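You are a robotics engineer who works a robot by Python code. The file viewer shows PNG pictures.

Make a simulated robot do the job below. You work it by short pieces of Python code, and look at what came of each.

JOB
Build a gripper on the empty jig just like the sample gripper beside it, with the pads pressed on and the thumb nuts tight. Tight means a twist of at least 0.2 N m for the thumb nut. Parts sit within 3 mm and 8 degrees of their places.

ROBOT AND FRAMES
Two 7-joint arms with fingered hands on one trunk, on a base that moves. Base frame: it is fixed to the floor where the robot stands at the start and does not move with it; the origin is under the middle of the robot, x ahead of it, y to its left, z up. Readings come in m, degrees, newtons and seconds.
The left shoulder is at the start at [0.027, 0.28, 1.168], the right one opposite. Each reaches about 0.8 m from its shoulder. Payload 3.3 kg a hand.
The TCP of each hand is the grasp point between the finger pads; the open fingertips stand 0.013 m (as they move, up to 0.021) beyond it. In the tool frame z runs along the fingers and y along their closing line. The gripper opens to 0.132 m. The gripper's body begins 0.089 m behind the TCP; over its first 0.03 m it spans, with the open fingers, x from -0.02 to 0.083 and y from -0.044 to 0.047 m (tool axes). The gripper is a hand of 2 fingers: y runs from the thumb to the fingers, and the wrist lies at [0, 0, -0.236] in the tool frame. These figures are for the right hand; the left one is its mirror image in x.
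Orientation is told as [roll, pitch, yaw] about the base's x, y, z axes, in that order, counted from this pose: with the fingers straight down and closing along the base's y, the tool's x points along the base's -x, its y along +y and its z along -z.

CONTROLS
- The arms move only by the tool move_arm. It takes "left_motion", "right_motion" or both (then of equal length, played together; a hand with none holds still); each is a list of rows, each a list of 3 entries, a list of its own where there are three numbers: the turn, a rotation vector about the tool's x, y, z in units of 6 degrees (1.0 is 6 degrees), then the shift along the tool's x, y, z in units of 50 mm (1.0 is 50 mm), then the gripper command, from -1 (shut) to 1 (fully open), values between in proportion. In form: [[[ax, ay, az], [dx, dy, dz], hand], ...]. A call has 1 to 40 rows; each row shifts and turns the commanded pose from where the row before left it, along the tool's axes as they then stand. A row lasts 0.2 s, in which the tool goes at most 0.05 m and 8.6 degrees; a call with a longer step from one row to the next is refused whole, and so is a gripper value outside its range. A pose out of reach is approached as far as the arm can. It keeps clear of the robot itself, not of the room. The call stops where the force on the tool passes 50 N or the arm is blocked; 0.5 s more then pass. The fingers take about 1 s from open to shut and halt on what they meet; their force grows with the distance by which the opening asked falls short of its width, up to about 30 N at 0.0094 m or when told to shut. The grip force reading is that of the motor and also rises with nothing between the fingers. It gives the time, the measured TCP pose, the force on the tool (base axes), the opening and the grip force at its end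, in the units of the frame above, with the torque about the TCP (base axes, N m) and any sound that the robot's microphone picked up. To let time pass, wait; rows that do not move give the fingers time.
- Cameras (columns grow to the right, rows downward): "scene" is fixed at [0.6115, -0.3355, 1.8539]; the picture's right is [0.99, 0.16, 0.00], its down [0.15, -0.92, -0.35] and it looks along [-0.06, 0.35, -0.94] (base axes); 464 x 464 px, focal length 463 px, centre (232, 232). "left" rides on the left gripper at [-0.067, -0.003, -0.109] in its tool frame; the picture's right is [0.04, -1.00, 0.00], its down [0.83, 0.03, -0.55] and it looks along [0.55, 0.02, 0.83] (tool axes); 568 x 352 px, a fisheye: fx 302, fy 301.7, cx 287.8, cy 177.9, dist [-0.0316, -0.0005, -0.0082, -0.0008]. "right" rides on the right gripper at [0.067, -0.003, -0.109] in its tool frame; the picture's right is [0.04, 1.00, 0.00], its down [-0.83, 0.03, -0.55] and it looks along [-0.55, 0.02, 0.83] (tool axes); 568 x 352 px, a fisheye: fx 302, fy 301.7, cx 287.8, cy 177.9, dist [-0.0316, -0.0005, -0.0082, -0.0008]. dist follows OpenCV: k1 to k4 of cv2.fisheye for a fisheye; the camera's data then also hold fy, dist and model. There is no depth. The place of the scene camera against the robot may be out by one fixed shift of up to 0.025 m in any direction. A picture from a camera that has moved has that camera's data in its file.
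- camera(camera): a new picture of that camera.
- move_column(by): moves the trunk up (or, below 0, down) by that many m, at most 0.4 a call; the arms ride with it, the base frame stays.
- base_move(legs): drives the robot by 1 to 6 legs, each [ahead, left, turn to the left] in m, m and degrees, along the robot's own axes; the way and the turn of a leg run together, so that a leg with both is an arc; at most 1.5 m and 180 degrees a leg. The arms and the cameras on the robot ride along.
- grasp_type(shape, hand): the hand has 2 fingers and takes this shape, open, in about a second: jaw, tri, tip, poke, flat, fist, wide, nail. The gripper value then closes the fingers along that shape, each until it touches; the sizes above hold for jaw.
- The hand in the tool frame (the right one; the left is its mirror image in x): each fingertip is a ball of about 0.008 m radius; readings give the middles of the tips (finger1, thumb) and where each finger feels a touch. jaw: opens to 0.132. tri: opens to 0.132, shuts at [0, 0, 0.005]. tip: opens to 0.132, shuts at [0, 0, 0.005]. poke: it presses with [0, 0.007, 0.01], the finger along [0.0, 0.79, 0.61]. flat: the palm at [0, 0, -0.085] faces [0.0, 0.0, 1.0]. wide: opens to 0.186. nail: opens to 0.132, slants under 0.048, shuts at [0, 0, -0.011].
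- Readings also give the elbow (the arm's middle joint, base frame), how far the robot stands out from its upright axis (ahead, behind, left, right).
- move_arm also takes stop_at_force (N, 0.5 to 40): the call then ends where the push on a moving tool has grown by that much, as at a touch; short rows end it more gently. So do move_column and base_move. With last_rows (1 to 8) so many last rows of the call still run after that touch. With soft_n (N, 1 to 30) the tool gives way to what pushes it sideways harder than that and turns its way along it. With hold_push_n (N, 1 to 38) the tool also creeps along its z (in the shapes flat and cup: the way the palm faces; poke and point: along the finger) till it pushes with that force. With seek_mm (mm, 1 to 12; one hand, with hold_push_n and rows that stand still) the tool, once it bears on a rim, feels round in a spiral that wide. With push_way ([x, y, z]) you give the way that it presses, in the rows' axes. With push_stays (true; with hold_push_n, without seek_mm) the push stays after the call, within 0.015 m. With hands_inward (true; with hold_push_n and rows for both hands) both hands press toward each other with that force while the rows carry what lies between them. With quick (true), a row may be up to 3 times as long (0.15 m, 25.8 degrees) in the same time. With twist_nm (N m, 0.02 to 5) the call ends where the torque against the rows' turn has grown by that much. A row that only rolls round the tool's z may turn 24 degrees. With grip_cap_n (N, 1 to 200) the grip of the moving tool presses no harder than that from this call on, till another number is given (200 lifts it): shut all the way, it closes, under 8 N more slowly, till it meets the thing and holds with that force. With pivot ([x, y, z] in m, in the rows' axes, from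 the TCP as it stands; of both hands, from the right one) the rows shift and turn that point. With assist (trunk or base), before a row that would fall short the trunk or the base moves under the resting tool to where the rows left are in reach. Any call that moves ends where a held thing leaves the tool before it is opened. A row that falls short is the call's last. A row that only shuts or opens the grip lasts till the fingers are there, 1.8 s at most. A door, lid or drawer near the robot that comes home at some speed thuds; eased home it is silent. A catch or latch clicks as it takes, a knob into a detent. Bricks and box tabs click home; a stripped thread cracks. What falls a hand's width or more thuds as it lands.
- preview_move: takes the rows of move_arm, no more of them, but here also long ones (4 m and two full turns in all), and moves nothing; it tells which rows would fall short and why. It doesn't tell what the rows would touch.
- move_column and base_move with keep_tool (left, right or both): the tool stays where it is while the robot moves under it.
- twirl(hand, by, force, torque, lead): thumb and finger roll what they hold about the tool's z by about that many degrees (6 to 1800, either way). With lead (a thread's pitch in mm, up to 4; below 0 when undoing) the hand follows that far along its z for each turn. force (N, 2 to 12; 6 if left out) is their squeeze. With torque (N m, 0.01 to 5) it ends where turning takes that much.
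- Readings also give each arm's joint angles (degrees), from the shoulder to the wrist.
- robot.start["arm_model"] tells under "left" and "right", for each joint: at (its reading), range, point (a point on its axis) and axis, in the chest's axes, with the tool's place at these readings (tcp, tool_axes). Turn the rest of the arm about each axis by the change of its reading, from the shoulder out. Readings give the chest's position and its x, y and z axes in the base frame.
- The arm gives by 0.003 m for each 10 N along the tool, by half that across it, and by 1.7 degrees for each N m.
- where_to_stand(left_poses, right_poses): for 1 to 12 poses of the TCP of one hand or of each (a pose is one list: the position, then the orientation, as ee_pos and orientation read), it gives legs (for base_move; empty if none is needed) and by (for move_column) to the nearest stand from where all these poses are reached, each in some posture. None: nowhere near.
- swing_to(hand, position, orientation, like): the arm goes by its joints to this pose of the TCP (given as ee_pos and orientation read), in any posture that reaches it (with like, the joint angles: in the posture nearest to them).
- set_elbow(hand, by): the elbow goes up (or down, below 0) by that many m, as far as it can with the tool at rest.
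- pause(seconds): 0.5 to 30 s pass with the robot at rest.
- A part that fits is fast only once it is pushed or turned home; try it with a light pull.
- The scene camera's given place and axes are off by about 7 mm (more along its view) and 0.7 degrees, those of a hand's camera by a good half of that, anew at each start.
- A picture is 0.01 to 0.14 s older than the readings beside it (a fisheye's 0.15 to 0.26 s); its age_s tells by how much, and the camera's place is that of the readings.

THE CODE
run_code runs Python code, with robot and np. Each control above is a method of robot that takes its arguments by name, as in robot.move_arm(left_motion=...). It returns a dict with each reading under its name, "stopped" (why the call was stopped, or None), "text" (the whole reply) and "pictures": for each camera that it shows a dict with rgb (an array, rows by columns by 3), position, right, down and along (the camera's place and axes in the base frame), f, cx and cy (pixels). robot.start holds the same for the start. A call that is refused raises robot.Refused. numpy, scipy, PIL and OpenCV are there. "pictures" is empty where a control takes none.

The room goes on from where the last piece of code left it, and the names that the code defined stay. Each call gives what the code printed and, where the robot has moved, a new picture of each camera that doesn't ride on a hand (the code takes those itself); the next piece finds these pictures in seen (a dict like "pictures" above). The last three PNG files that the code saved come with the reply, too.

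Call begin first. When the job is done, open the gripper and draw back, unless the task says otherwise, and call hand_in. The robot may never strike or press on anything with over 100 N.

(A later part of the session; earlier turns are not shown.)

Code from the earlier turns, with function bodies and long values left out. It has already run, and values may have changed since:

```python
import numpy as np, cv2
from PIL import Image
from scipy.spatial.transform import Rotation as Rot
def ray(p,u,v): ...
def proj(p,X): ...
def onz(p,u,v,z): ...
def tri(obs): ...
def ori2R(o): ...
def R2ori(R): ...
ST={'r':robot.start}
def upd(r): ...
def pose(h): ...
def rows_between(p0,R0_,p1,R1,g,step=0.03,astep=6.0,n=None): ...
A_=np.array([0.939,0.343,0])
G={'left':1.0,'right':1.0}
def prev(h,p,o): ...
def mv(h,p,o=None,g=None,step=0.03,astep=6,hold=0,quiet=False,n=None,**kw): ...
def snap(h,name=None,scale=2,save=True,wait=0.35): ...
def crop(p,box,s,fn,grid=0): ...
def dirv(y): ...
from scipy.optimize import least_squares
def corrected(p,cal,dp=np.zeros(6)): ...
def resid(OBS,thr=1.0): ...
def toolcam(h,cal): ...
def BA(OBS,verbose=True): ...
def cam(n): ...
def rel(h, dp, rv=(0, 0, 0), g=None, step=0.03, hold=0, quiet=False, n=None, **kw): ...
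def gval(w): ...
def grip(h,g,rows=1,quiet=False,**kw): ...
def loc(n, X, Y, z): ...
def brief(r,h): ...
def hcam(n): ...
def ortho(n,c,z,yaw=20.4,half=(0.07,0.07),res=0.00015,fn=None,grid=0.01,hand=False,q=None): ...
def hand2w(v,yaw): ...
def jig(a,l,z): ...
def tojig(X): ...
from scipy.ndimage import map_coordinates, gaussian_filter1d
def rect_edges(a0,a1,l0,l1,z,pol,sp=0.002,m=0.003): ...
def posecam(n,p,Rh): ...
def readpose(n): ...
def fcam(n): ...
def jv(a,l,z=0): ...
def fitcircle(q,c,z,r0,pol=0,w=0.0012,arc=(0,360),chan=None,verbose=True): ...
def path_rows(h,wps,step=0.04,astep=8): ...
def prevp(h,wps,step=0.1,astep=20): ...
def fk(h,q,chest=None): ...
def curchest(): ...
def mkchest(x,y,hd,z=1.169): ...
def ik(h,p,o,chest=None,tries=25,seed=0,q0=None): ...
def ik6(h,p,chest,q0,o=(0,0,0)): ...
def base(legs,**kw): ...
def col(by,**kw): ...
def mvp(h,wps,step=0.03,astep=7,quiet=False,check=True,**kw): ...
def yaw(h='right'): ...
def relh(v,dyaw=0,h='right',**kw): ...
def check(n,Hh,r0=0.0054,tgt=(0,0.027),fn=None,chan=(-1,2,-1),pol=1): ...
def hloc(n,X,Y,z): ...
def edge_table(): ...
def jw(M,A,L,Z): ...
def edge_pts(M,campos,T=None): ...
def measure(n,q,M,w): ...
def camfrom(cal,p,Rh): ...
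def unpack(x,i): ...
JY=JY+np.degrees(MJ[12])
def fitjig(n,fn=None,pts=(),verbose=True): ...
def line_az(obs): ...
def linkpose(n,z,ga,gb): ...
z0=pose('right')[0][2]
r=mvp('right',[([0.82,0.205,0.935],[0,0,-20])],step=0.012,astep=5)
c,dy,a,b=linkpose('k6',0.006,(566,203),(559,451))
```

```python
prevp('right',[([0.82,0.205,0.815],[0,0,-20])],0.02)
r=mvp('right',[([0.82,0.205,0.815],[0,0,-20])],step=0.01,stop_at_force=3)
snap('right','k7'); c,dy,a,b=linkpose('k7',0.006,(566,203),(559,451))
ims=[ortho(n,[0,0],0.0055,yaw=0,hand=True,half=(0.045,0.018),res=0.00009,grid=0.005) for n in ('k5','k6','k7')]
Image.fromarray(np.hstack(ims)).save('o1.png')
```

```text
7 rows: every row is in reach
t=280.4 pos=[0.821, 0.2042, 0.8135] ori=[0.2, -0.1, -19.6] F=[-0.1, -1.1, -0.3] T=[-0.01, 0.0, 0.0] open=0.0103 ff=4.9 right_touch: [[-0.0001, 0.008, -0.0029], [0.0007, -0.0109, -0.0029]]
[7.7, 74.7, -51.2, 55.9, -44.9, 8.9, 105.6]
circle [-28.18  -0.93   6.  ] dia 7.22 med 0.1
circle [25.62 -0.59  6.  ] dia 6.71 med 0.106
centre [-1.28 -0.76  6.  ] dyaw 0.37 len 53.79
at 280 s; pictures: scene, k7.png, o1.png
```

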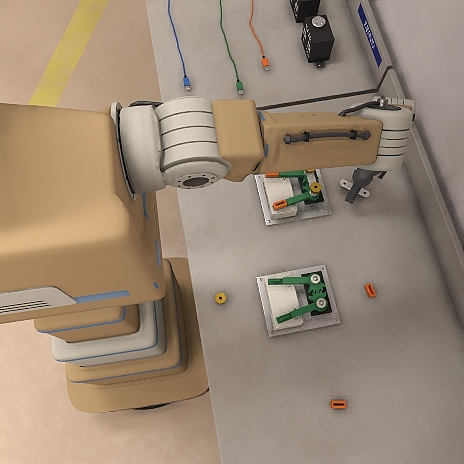

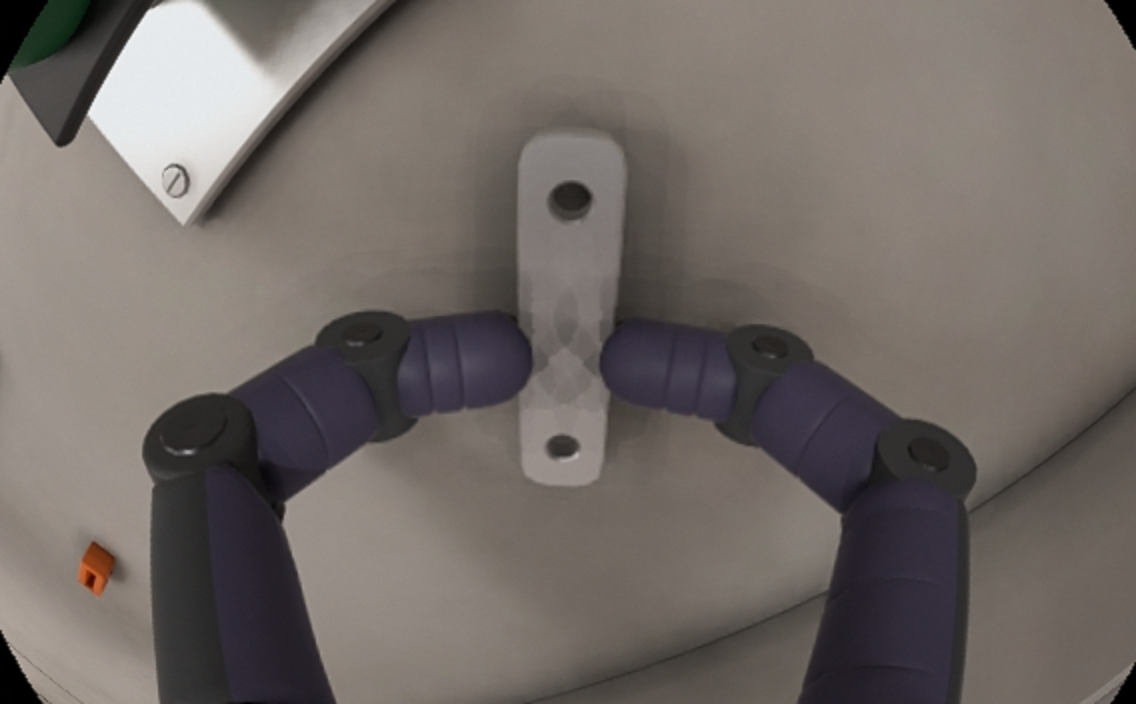

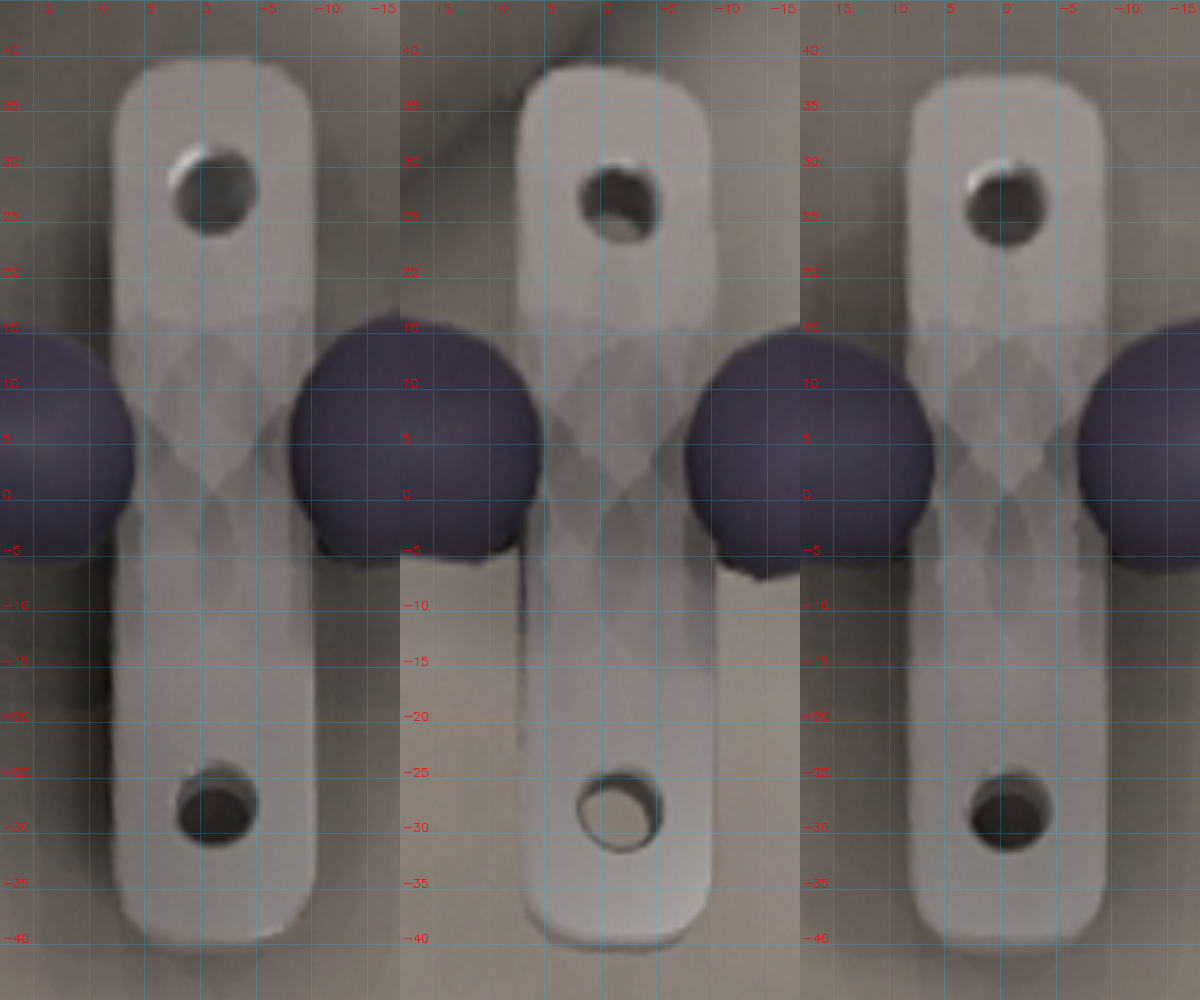

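```python
r=relh([0,0,-0.017],step=0.0015,stop_at_force=2)
r=grip('right',gval(0.027),rows=4)
snap('right','k8')
```

```text
t=283.1 pos=[0.8206, 0.2062, 0.8014] ori=[0.2, -0.1, -19.6] F=[0.5, -0.6, 0.4] T=[0.01, 0.0, 0.0] open=0.0104 ff=5.3 stopped in row 11 (right hand): the force on the tool changed by as much as was asked; the commanded pose now lies on the row's line, as far along as the tool got|right_touch: [[0.0006, 0.0087, -0.004], [0.0004, -0.0102, -0.0024]]
t=284.8 pos=[0.8206, 0.2062, 0.8014] ori=[0.2, -0.1, -19.6] F=[-0.4, -0.6, -0.8] T=[0.0, 0.0, -0.02] open=0.0247 ff=0.0 right_mean force: [0.17, 0.14, 0.17]
[[0.0001, 0.0218, -0.0094], [-0.0007, -0.0221, -0.0106]]
at 285 s; pictures: scene, k8.png
```

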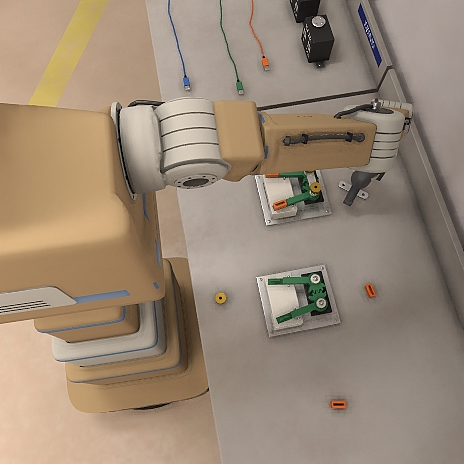

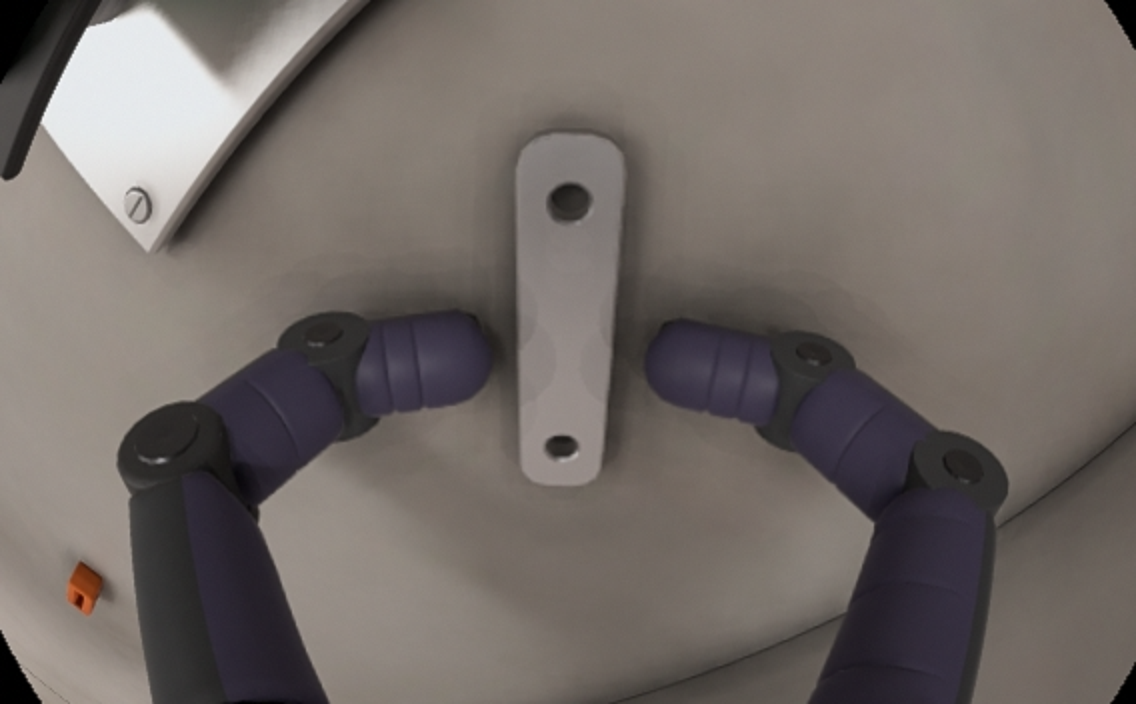

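```python
def virt(wps,dh):
    # the same poses as seen after the base has turned by dh
    b=np.array(ST['r']['robot x, y, heading'][:2]+[0]); Rz=Rot.from_euler('z',-dh,degrees=True).as_matrix()
    return [(b+Rz@(np.array(p,float)-b),[o[0],o[1],o[2]-dh]) for p,o in wps]
for dh in (-43,-55):
    wps=[([0.84,-0.2,0.86],[0,0,-10]),(jig(0.07,-0.03,0.91),[0,0,50]),(jig(0,0,0.91),[0,0,110.5]),(jig(0,0,0.865),[0,0,110.5])]
    prevp('right',[([0.82,0.206,0.83],[0,0,-20])]+virt(wps,dh),0.04,10)
```

```text
23 rows: every row is in reach
24 rows: every row is in reach
at 285 s; pictures: scene
```

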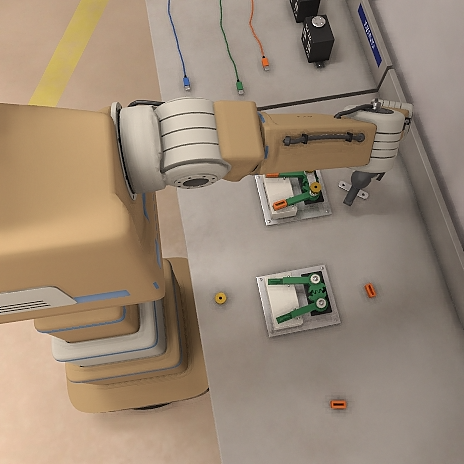

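```python
print('elbow r',np.linalg.norm(np.array(ST['r']['right_elbow'][:2])-ST['r']['robot x, y, heading'][:2]),ST['r']['right_elbow'])
c,dy,a,b=linkpose('k8',0.0045,(569,202),(562,447))
r=relh([c[0],c[1]+0.0005,0],hold=1)
r=relh([0,0,-0.008],step=0.001,stop_at_force=2)
r=grip('right',G['right'],rows=3,hold_push_n=3)
r=grip('right',-1,rows=6,hold_push_n=3,grip_cap_n=5)
r=rel('right',[0,0,0.04],step=0.008,hold=2); print(r['right_fingertips'])
snap('right','k9'); c,dy,a,b=linkpose('k9',0.006,(566,203),(559,451))
if 0.009<ST['r']['right_opening']<0.016 and abs(c[0])<0.003:
    base([[0,0,-45]]); brief(ST['r'],'right')
    snap('right','k10'); c,dy,a,b=linkpose('k10',0.006,(566,203),(559,451))
```

```text
elbow r 0.5530109040516289 [0.741, 0.0692, 1.2401]
circle [-27.52  -0.96   4.5 ] dia 7.04 med 0.099
circle [26.99 -0.8   4.5 ] dia 6.81 med 0.1
centre [-0.27 -0.88  4.5 ] dyaw 0.17 len 54.5
t=285.3 pos=[0.8209, 0.2054, 0.8007] ori=[0.2, -0.1, -19.6] F=[0.3, -0.6, -0.6] T=[0.01, 0.0, 0.02] open=0.0247 ff=0.1 
t=287.3 pos=[0.8213, 0.2063, 0.7964] ori=[0.2, -0.1, -19.6] F=[-0.6, 0.1, 0.0] T=[0.0, -0.03, -0.03] open=0.0257 ff=0.1 stopped in row 7 (right hand): the force on the tool changed by as much as was asked; the commanded pose now lies on the row's line, as far along as the tool got
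t=288.0 pos=[0.8214, 0.2061, 0.7962] ori=[0.2, -0.1, -19.6] F=[-0.1, -0.1, 2.4] T=[0.0, -0.05, -0.02] open=0.0254 ff=0.1 right_mean force: [-0.13, 0.11, 1.75]|right_touch: [[0.0001, 0.0162, -0.0026], [0.0003, -0.0198, -0.0027]]
[[-0.0004, 0.0218, -0.0115], [-0.0007, -0.0221, -0.0106]]
t=289.6 pos=[0.8211, 0.2044, 0.7963] ori=[0.2, -0.1, -19.6] F=[-0.6, -0.1, 3.6] T=[-0.05, -0.01, -0.02] open=0.0144 ff=4.7 right_mean force: [-0.24, 0.11, 2.34]|right_touch: [[0.0004, 0.0082, -0.0089], [-0.0004, -0.0111, -0.0092]]
[[0.0002, 0.0142, -0.0119], [0.0, -0.0162, -0.012]]
t=291.5 pos=[0.821, 0.2057, 0.8348] ori=[0.2, -0.1, -19.6] F=[0.1, -0.5, -0.2] T=[0.03, -0.01, -0.01] open=0.0118 ff=5.1 right_mean force: [-0.02, -0.09, -0.05]|right_touch: [[0.0008, 0.0086, -0.004], [0.0005, -0.01, -0.0037]]
[[0.001, 0.0126, -0.0109], [0.0003, -0.015, -0.0105]]
circle [-29.23  -0.92   6.  ] dia 7.23 med 0.055
circle [25.45 -0.7   6.  ] dia 6.92 med 0.086
centre [-1.89 -0.81  6.  ] dyaw 0.23 len 54.68
base [0.2381, -0.1578, 63.9] chest [0.241, -0.1586, 1.3496] R [0.908, -0.3058, 0.8334] [0.3, 0.0, -63.9] [4.4, 79.4, -49.0, 62.6, -44.7, 8.8, 109.4] stopped None
t=293.8 pos=[0.908, -0.3058, 0.8334] ori=[0.3, 0.0, -63.9] F=[-0.4, -0.4, -0.3] T=[0.03, 0.0, 0.05] open=0.0116 ff=5.1 right_touch: [[-0.0001, 0.008, -0.0034], [0.0, -0.0102, -0.0037]]
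circle [-29.07  -1.13   6.  ] dia 7.27 med 0.1
circle [25.55 -0.93  6.  ] dia 6.98 med 0.08
centre [-1.76 -1.03  6.  ] dyaw 0.21 len 54.62
at 294 s; pictures: scene, k9.png, k10.png
```

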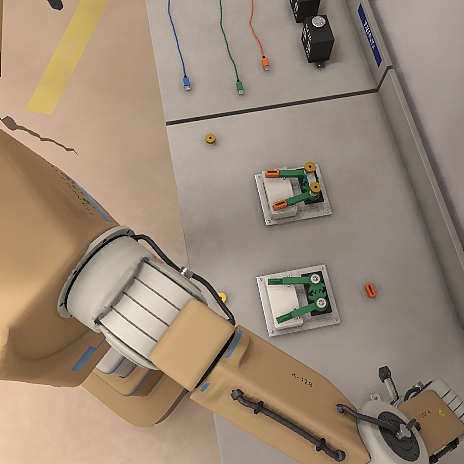

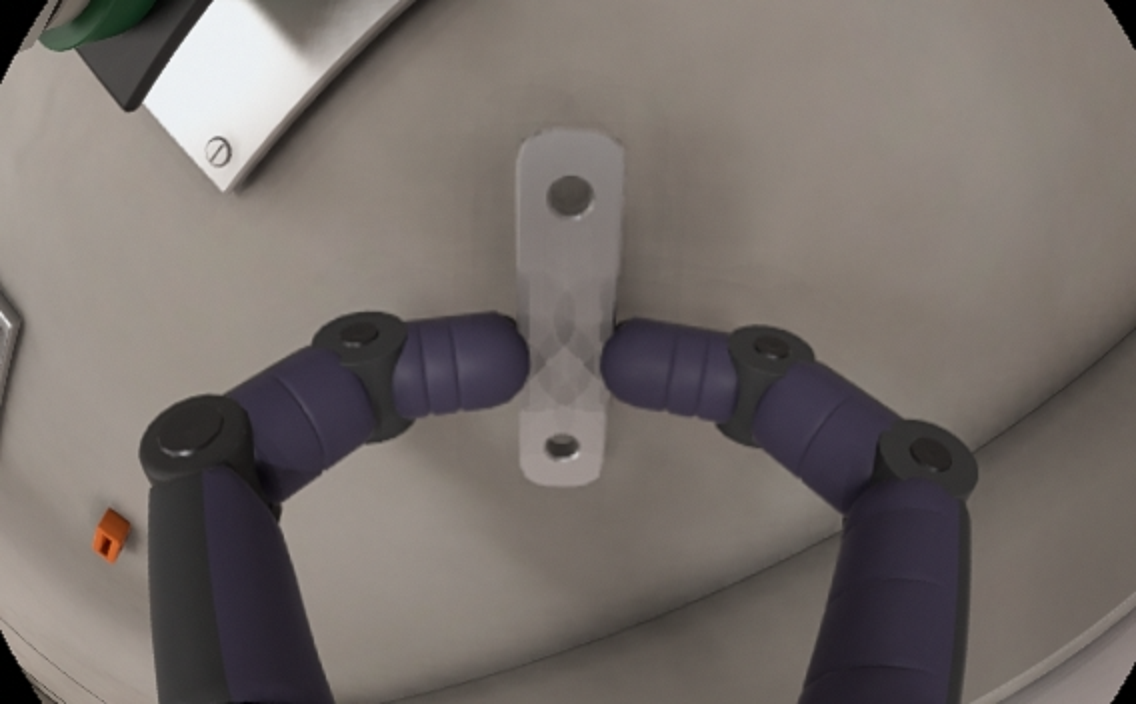

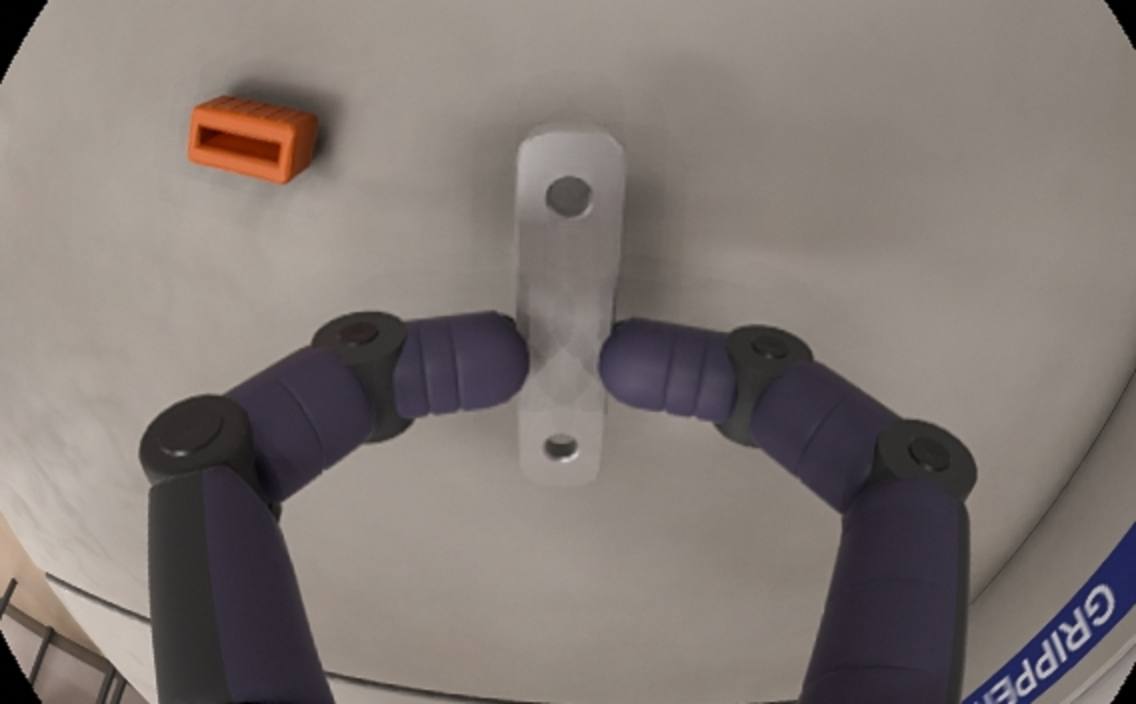

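```python
ys=JY+90-0.2
t=jig(0,0,0.89)-hand2w([-0.001,-0.001,0],ys)
r=mvp('right',[([0.89,-0.2,0.845],[0,0,20]),([0.85,-0.13,0.895],[0,0,85]),([t[0],t[1],0.90],[0,0,ys]),([t[0],t[1],0.890],[0,0,ys])],step=0.018,astep=7)
def linkcheck(n,z=0.005,ga=(568,199),gb=(561,447),fn='o1.png'):
    snap('right',n); p,Rh=fitjig(n); c,dy,a,b=linkpose(n,z,ga,gb)
    A=tojig(p+Rh@a);B=tojig(p+Rh@b); print('holes in jig',(A*1e3).round(2),(B*1e3).round(2))
    e=-(A+B)[:2]/2; ang=np.degrees(np.arctan2((B-A)[0],(B-A)[1])); print('need',(e*1e3).round(2),'turn',round(ang,2))
    ortho(n,[0,0],z,yaw=0,hand=True,half=(0.045,0.03),res=0.00009,grid=0.005,fn=fn); return e,ang
e,ang=linkcheck('k11')
```

```text
t=300.2 pos=[0.7493, -0.0825, 0.8911] ori=[0.2, -0.1, 110.2] F=[0.1, -0.1, -0.8] T=[-0.02, 0.03, -0.03] open=0.0115 ff=5.1 right_touch: [[-0.0007, 0.0084, -0.0039], [-0.0011, -0.0098, -0.0036]]
[48.1, 65.6, -70.4, 101.6, -73.7, -19.6, -16.1]
k11 n 171 med px 0.19 corr mm [0.04 0.38 1.25] | TCP in jig [ -1.16  -0.52 892.94] ori [  0.23  -0.12 110.18]
circle [-28.78  -0.96   5.  ] dia 6.9 med 0.067
circle [27.16 -0.91  5.  ] dia 8.06 med 0.105
centre [-0.81 -0.93  5.  ] dyaw 0.05 len 55.94
holes in jig [ -0.37 -29.32 897.88] [ -0.06  26.62 897.99]
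need [0.21 1.35] turn 0.32
at 300 s; pictures: scene, k11.png, o1.png
```

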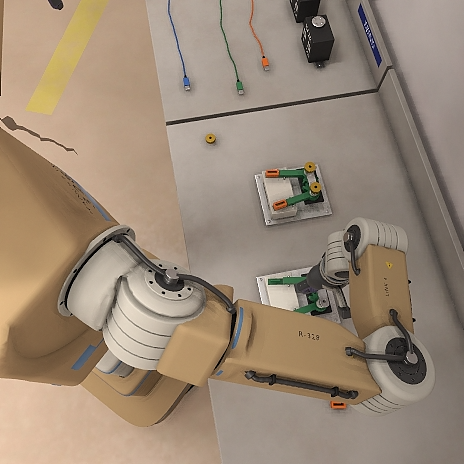

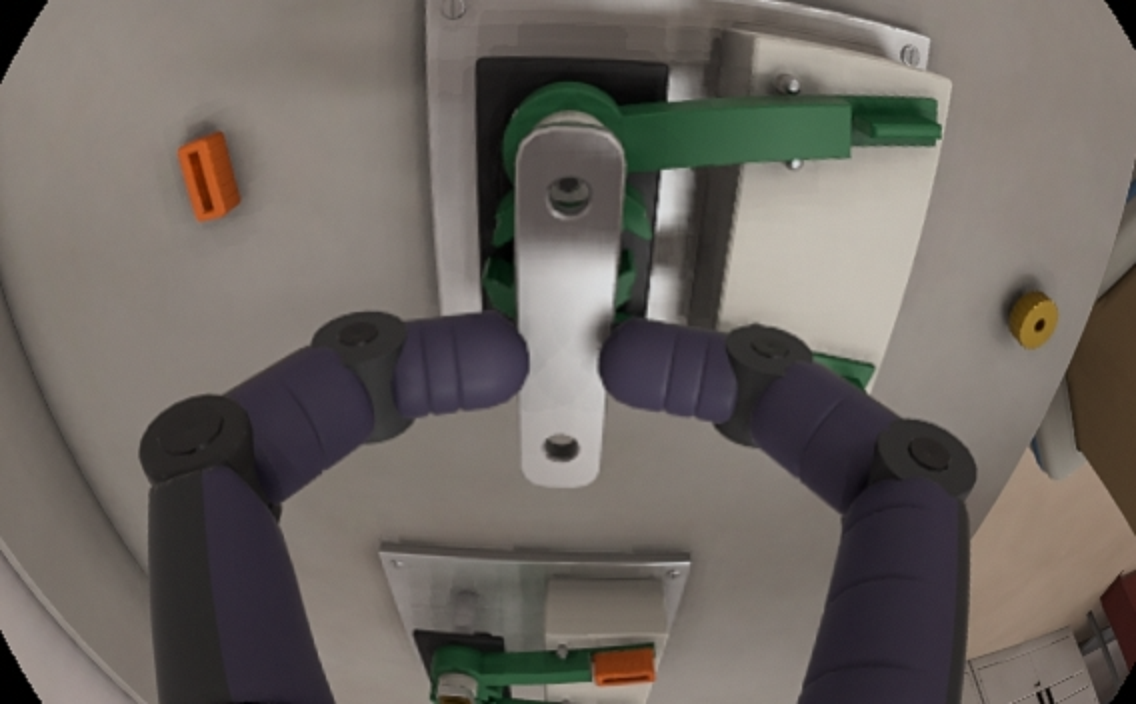

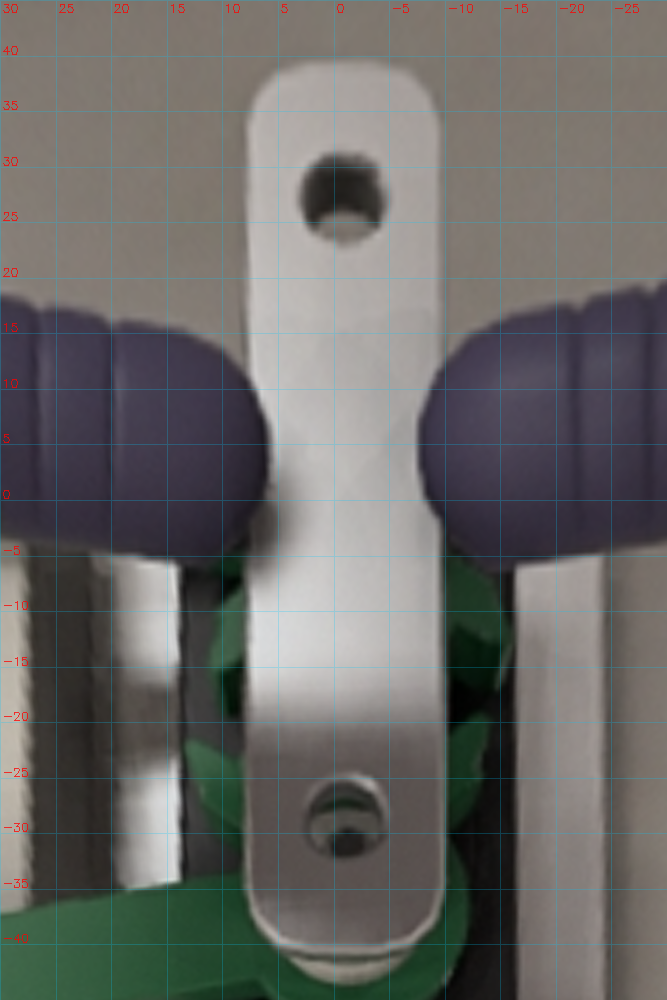

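```python
r=rel('right',jv(0.0002,0.0018,-0.007),rv=(0,0,0.3),step=0.003,hold=1,stop_at_force=2)
e,ang=linkcheck('k12')
```

```text
t=301.2 pos=[0.7502, -0.0802, 0.8854] ori=[0.2, -0.1, 110.1] F=[0.1, 0.1, 0.1] T=[0.04, 0.03, -0.01] open=0.0115 ff=5.7 right_touch: [[-0.0015, 0.0085, -0.004], [-0.0009, -0.0092, -0.0037]]
k12 n 165 med px 0.17 corr mm [ 0.12 -0.73  0.38] | TCP in jig [ -0.3    0.56 885.52] ori [  0.21  -0.11 110.09]
circle [-28.76  -0.97   5.  ] dia 6.83 med 0.052
circle [27.18 -0.9   5.  ] dia 8.05 med 0.107
centre [-0.79 -0.94  5.  ] dyaw 0.07 len 55.94
holes in jig [  0.45 -28.22 890.45] [  0.84  27.72 890.57]
need [-0.64  0.25] turn 0.39
at 301 s; pictures: scene, k12.png, o1.png
```

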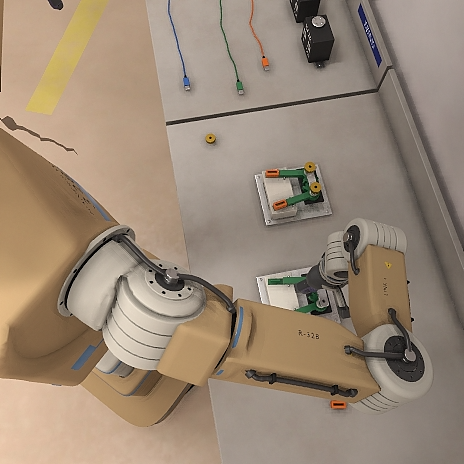

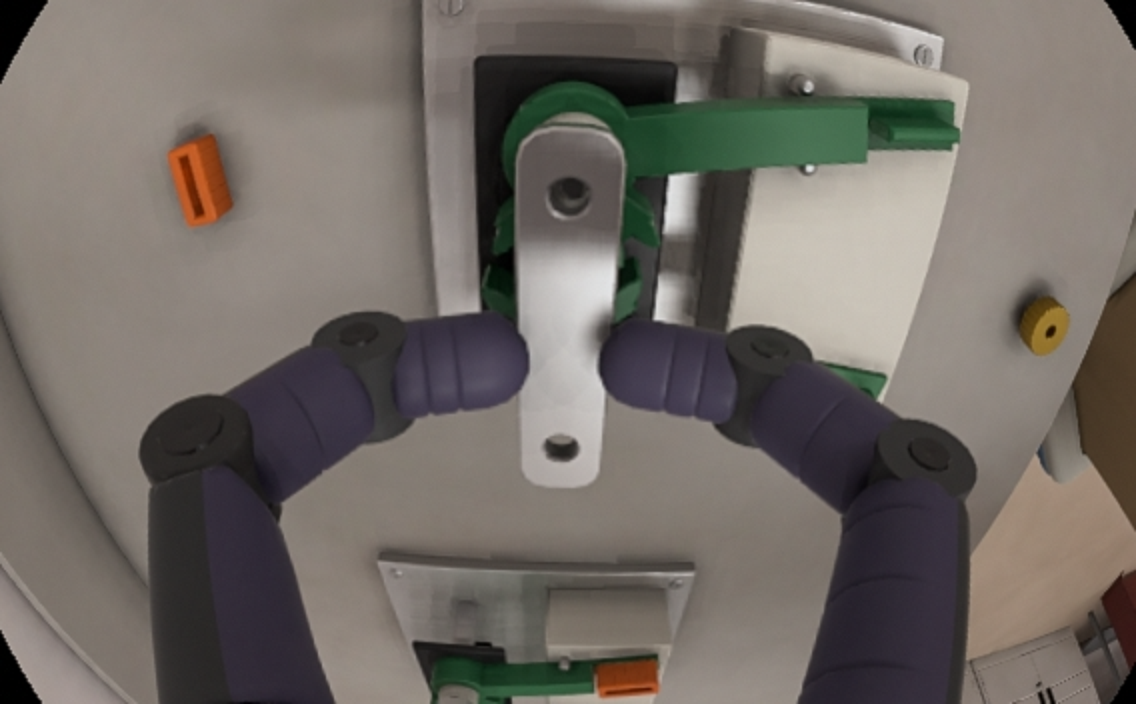

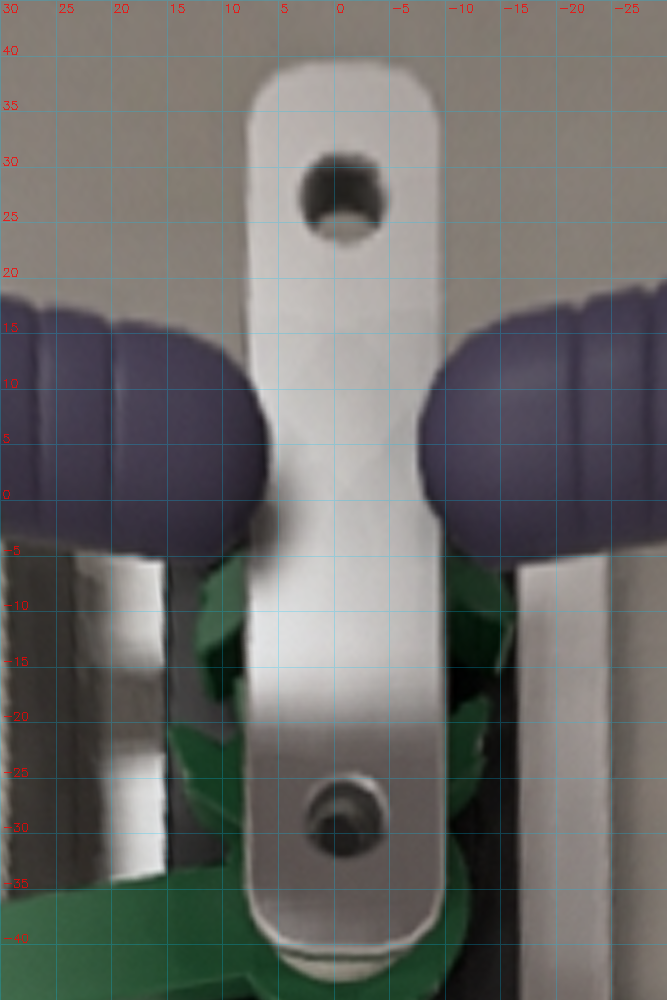

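```python
r=rel('right',jv(-0.0005,0.0008,-0.001),rv=(0,0,0.2),hold=1)
r=rel('right',jv(0,0,-0.018),step=0.0008,stop_at_force=2)
e,ang=linkcheck('k13')
```

```text
t=301.8 pos=[0.749, -0.0797, 0.8844] ori=[-0.1, 0.1, 110.7] F=[-0.2, 0.3, -0.3] T=[-0.01, -0.01, 0.02] open=0.0115 ff=4.9 right_touch: [[-0.0012, 0.0084, -0.0034], [-0.0015, -0.0103, -0.0043]]
t=307.1 pos=[0.7487, -0.0794, 0.868] ori=[-0.1, 0.1, 110.7] F=[0.5, 0.2, 0.1] T=[0.02, 0.01, 0.0] open=0.0113 ff=5.0 stopped in row 23 (right hand): the force on the tool changed by as much as was asked; the commanded pose now lies on the row's line, as far along as the tool got|right_touch: [[0.0, 0.008, -0.0044], [0.0005, -0.0091, -0.0033]]
k13 n 151 med px 0.14 corr mm [ 0.63 -0.2  -0.49] | TCP in jig [ -0.48   1.84 866.92] ori [ -0.15   0.04 110.64]
circle [-27.46  -1.72   5.  ] dia 6.43 med 0.431
circle [26.78 -0.83  5.  ] dia 7.98 med 0.063
centre [-0.34 -1.27  5.  ] dyaw 0.95 len 54.24
holes in jig [  1.27 -25.61 871.94] [  0.29  28.62 871.9 ]
need [-0.78 -1.5 ] turn -1.03
at 307 s; pictures: scene, k13.png, o1.png
```

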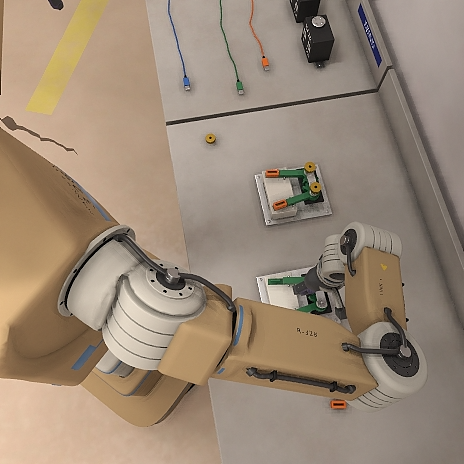

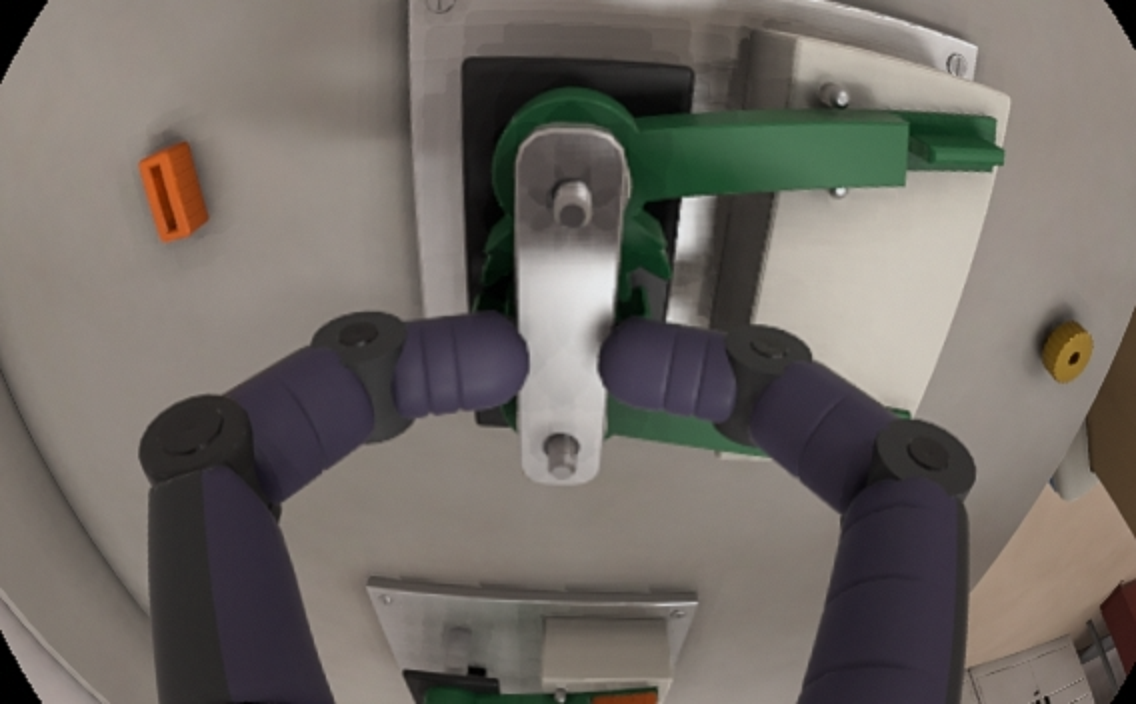

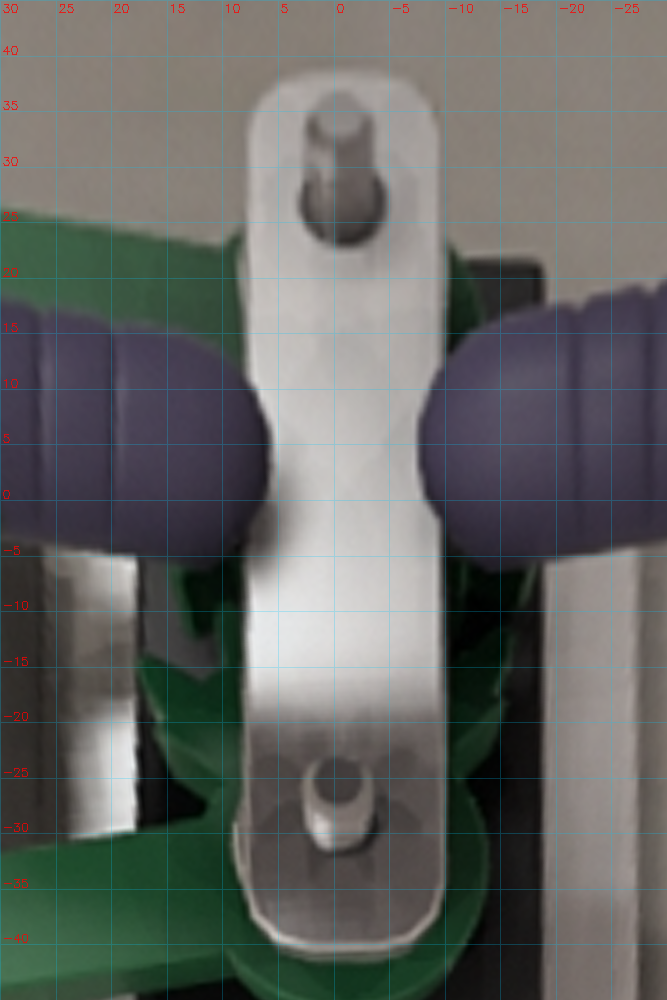

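```python
r=grip('right',gval(0.028),rows=4)
r=rel('right',[0,0,0.06],step=0.01)
r=upd(robot.grasp_type(shape='jaw',hand='right')); G['right']=1.0
r=mvp('right',[(jig(-0.045,0,0.925),[0,10,JY+180])])
snap('right','m1'); fitjig('m1')
ortho('m1',jig(-0.04,0,0),0.8577,yaw=JY,half=(0.07,0.06),res=0.00012,fn='o1.png',q=fcam('m1'));
```

```text
t=308.9 pos=[0.7486, -0.0794, 0.868] ori=[-0.1, 0.1, 110.7] F=[-0.8, -0.8, 0.4] T=[0.01, 0.0, 0.0] open=0.0261 ff=0.1 right_mean force: [0.18, -0.09, 0.04]
[[0.0001, 0.0217, -0.01], [-0.0001, -0.0233, -0.0111]]
t=311.0 pos=[0.7488, -0.0797, 0.9263] ori=[-0.1, 0.1, 110.7] F=[0.5, -0.5, 0.2] T=[0.01, 0.02, 0.0] open=0.0261 ff=0.1 
t=315.1 pos=[0.7077, -0.0965, 0.9248] ori=[-0.3, 9.7, -159.6] F=[-0.6, 0.3, 0.1] T=[0.0, 0.0, -0.04] open=0.1322 ff=0.1 
[65.3, 67.0, -93.4, 127.0, -75.7, -33.2, -78.7]
m1 n 233 med px 0.26 corr mm [ 0.3  -0.15  1.56] | TCP in jig [-45.03   0.47 926.09] ori [  -0.37    9.7  -159.64]
at 315 s; pictures: scene, m1.png, o1.png
```

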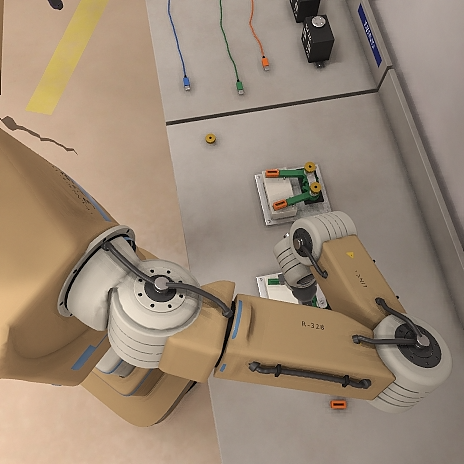

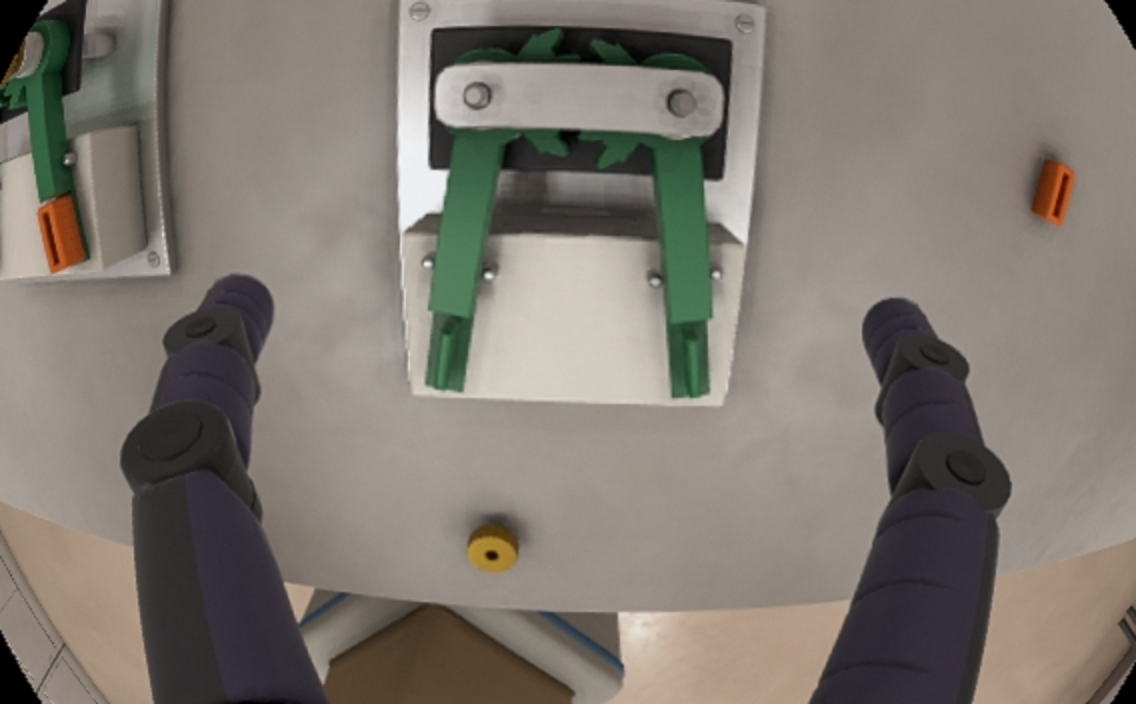

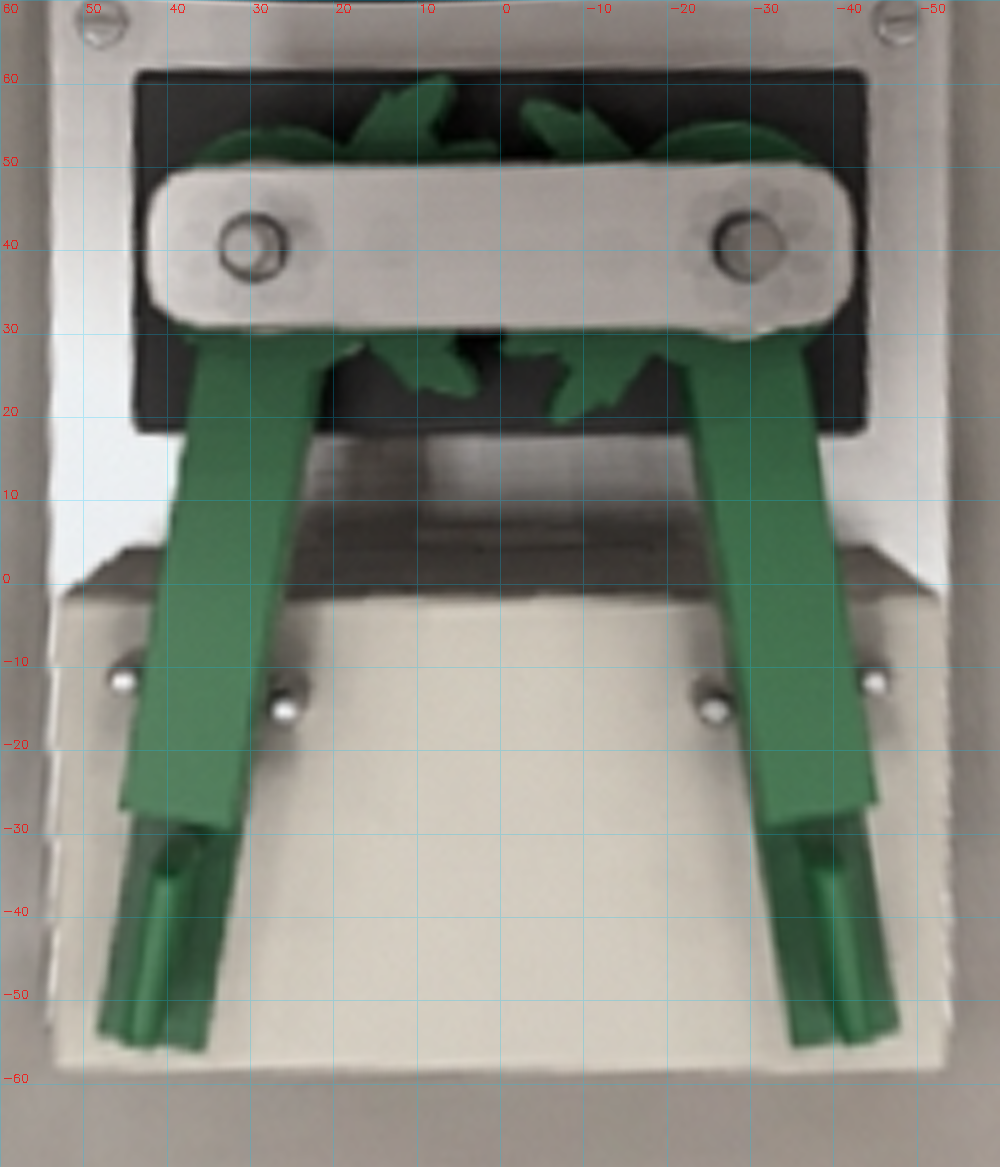

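```python
DP={}
def T2(obs): 
    X,e=tri([(cam(n),x/2-.25,y/2-.25) for n,x,y in obs]); return tojig(X)*1e3,np.round(np.array(e)*1e3,2)
print('sample padR slot centre',T2([('r2',523,93),('r4',390,152),('r5',680,255),('j1',651,595),('j8',1058,266)]))
print('sample nutR',T2([('r2',557,330),('r4',481,421),('r5',365,375),('r3',451,243),('j8',1083,475)]))
r=mvp('right',[(jig(-0.02,-0.03,0.93),[0,0,110])])
base([[0,0,-9]]); col(-0.05) if pose('right')[0][2]>0.97 else None
print(ST['r']['chest position'])
G['right']=gval(0.028)
r=mvp('right',[([0.80,-0.27,0.92],[0,0,40]),([0.82,-0.305,0.86],[0,0,15])])
snap('right','pA1')
```

```text
sample padR slot centre (array([-35.4587, 217.7173, 862.527 ]), array([1.19, 0.51, 0.56, 1.29, 1.04]))
sample nutR (array([ 49.6467, 232.4209, 889.3371]), array([0.64, 0.81, 1.33, 1.69, 0.28]))
t=318.1 pos=[0.7424, -0.1174, 0.9324] ori=[0.0, 0.2, 110.1] F=[0.3, -0.5, 0.1] T=[0.01, 0.03, -0.02] open=0.1322 ff=0.1 
[63.8, 75.2, -87.4, 115.6, -71.9, -15.8, -8.3]
base [0.2351, -0.1573, 54.8] chest [0.2429, -0.1563, 1.3502] R [0.7435, -0.1993, 0.9305] [0.0, 0.2, 101.1] [63.8, 75.4, -87.4, 115.7, -71.8, -15.8, -8.6] stopped None
[0.2429, -0.1563, 1.3502]
t=322.6 pos=[0.82, -0.3057, 0.8601] ori=[0.1, -0.2, 15.1] F=[-0.3, -0.5, 0.0] T=[-0.04, -0.02, -0.01] open=0.0281 ff=0.0 
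[47.0, 83.2, -90.0, 92.0, -46.9, -6.2, 46.3]
at 323 s; pictures: scene, pA1.png
```

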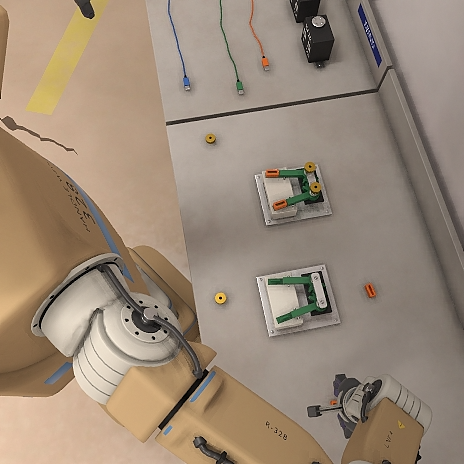

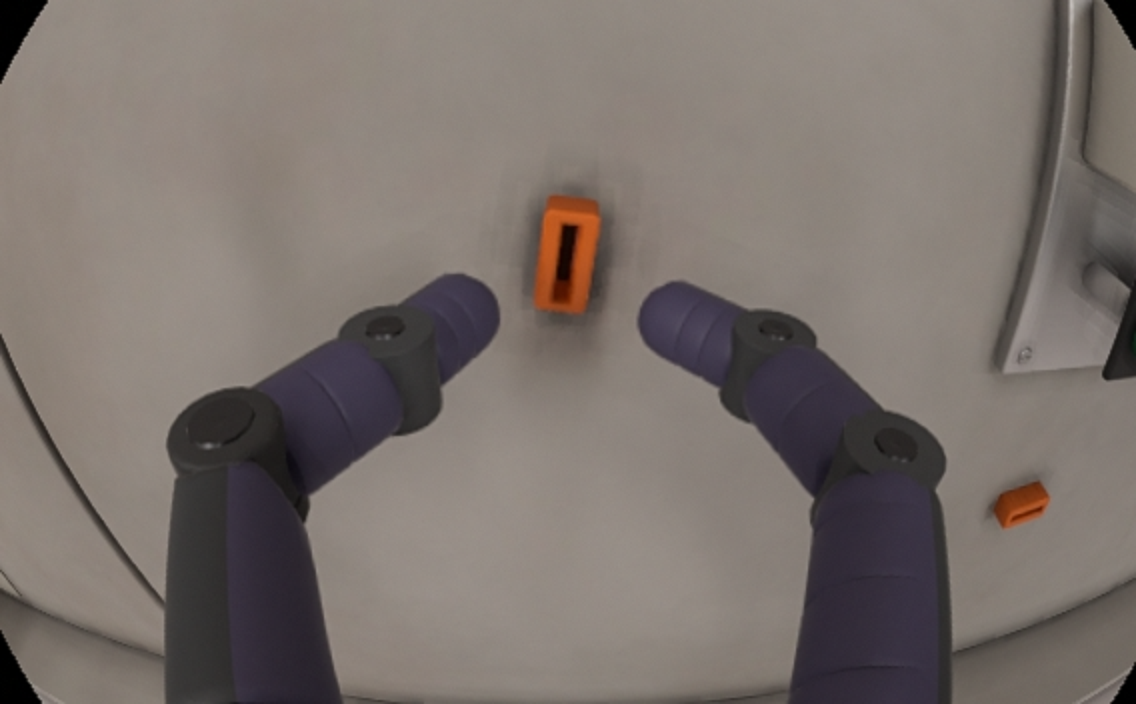

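```python
def padfit(q,z,c0,dy0=0,verbose=True,L=0.015,W=0.007):
    rgb=q['rgb'].astype(float); ch=rgb[...,0]-rgb[...,2]; R_=rgb[...,0]
    c=np.array([c0[0],c0[1],z]); dy=dy0
    def scan(img,P,D,s,pol):
        uv=proj(q,(P[:,None,:]+s[None,:,None]*D).reshape(-1,3)).reshape(len(P),len(s),2)
        g=gaussian_filter1d(map_coordinates(img,[uv[...,1],uv[...,0]],order=3,mode='nearest'),4,axis=1,order=1,mode='nearest')*pol
        return s[g[:,5:-5].argmax(1)+5]
    for w in (0.003,0.0015,0.001):
        a=dirv(dy);l=dirv(dy+90); xs=np.arange(-0.010,0.0121,0.001); P=c+xs[:,None]*a
        s=np.arange(W-w,W+w,0.00005)
        le=scan(ch,P,l,s,-1); ri=-scan(ch,P,-l,s,-1); m=(le+ri)/2
        k=least_squares(lambda k:(k[0]+k[1]*xs-m)/0.0001,[np.median(m),0],loss='cauchy').x
        ys_=np.arange(-0.003,0.0031,0.001); far=np.median(scan(ch,c+ys_[:,None]*l,a,np.arange(L-w,L+w,0.00005),-1))
        ys_=np.arange(-0.001,0.0011,0.0005); near=-np.median(scan(R_,c+ys_[:,None]*l,-a,np.arange(0.0115-w,0.0115+w,0.00005),1))
        c=c+k[0]*l+(far-L)*a; dy+=np.degrees(k[1])
    if verbose: print('pad centre',(c*1e3).round(2),'dyaw',round(dy,2),'width',round(np.median(le-ri)*1e3,2),'slot near end to far end',round((far-near)*1e3,2))
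    return c,dy
zt=0.8165-pose('right')[0][2]
c,dy=padfit(hcam('pA1'),zt,hloc('pA1',566,261,zt),-4)
ortho('pA1',c,zt,yaw=dy,hand=True,half=(0.025,0.015),res=0.00006,grid=0.005,fn='o1.png')
r=relh([c[0],c[1],-0.032],dy,step=0.008,hold=1)
r=relh([0,0,-0.018],step=0.001,stop_at_force=2)
snap('right','pA2'); c,dy=padfit(hcam('pA2'),0.002,[0,0])
ortho('pA2',[0,0],0.002,yaw=0,hand=True,half=(0.03,0.025),res=0.00007,grid=0.005,fn='o2.png');
```

```text
pad centre [  5.94  -1.21 -43.6 ] dyaw -5.46 width 14.4 slot near end to far end 25.85
t=323.8 pos=[0.8248, -0.3043, 0.8286] ori=[0.0, 0.1, 9.6] F=[0.2, -0.3, 0.1] T=[0.01, -0.02, -0.01] open=0.0281 ff=0.1 
t=328.0 pos=[0.8256, -0.3028, 0.8138] ori=[0.0, 0.0, 9.6] F=[0.2, 0.7, -0.4] T=[0.03, -0.01, -0.01] open=0.0282 ff=0.0 stopped in row 18 (right hand): the force on the tool changed by as much as was asked; the commanded pose now lies on the row's line, as far along as the tool got
pad centre [-1.2   0.41  2.  ] dyaw -0.09 width 14.15 slot near end to far end 25.8
at 328 s; pictures: scene, o1.png, pA2.png, o2.png
```

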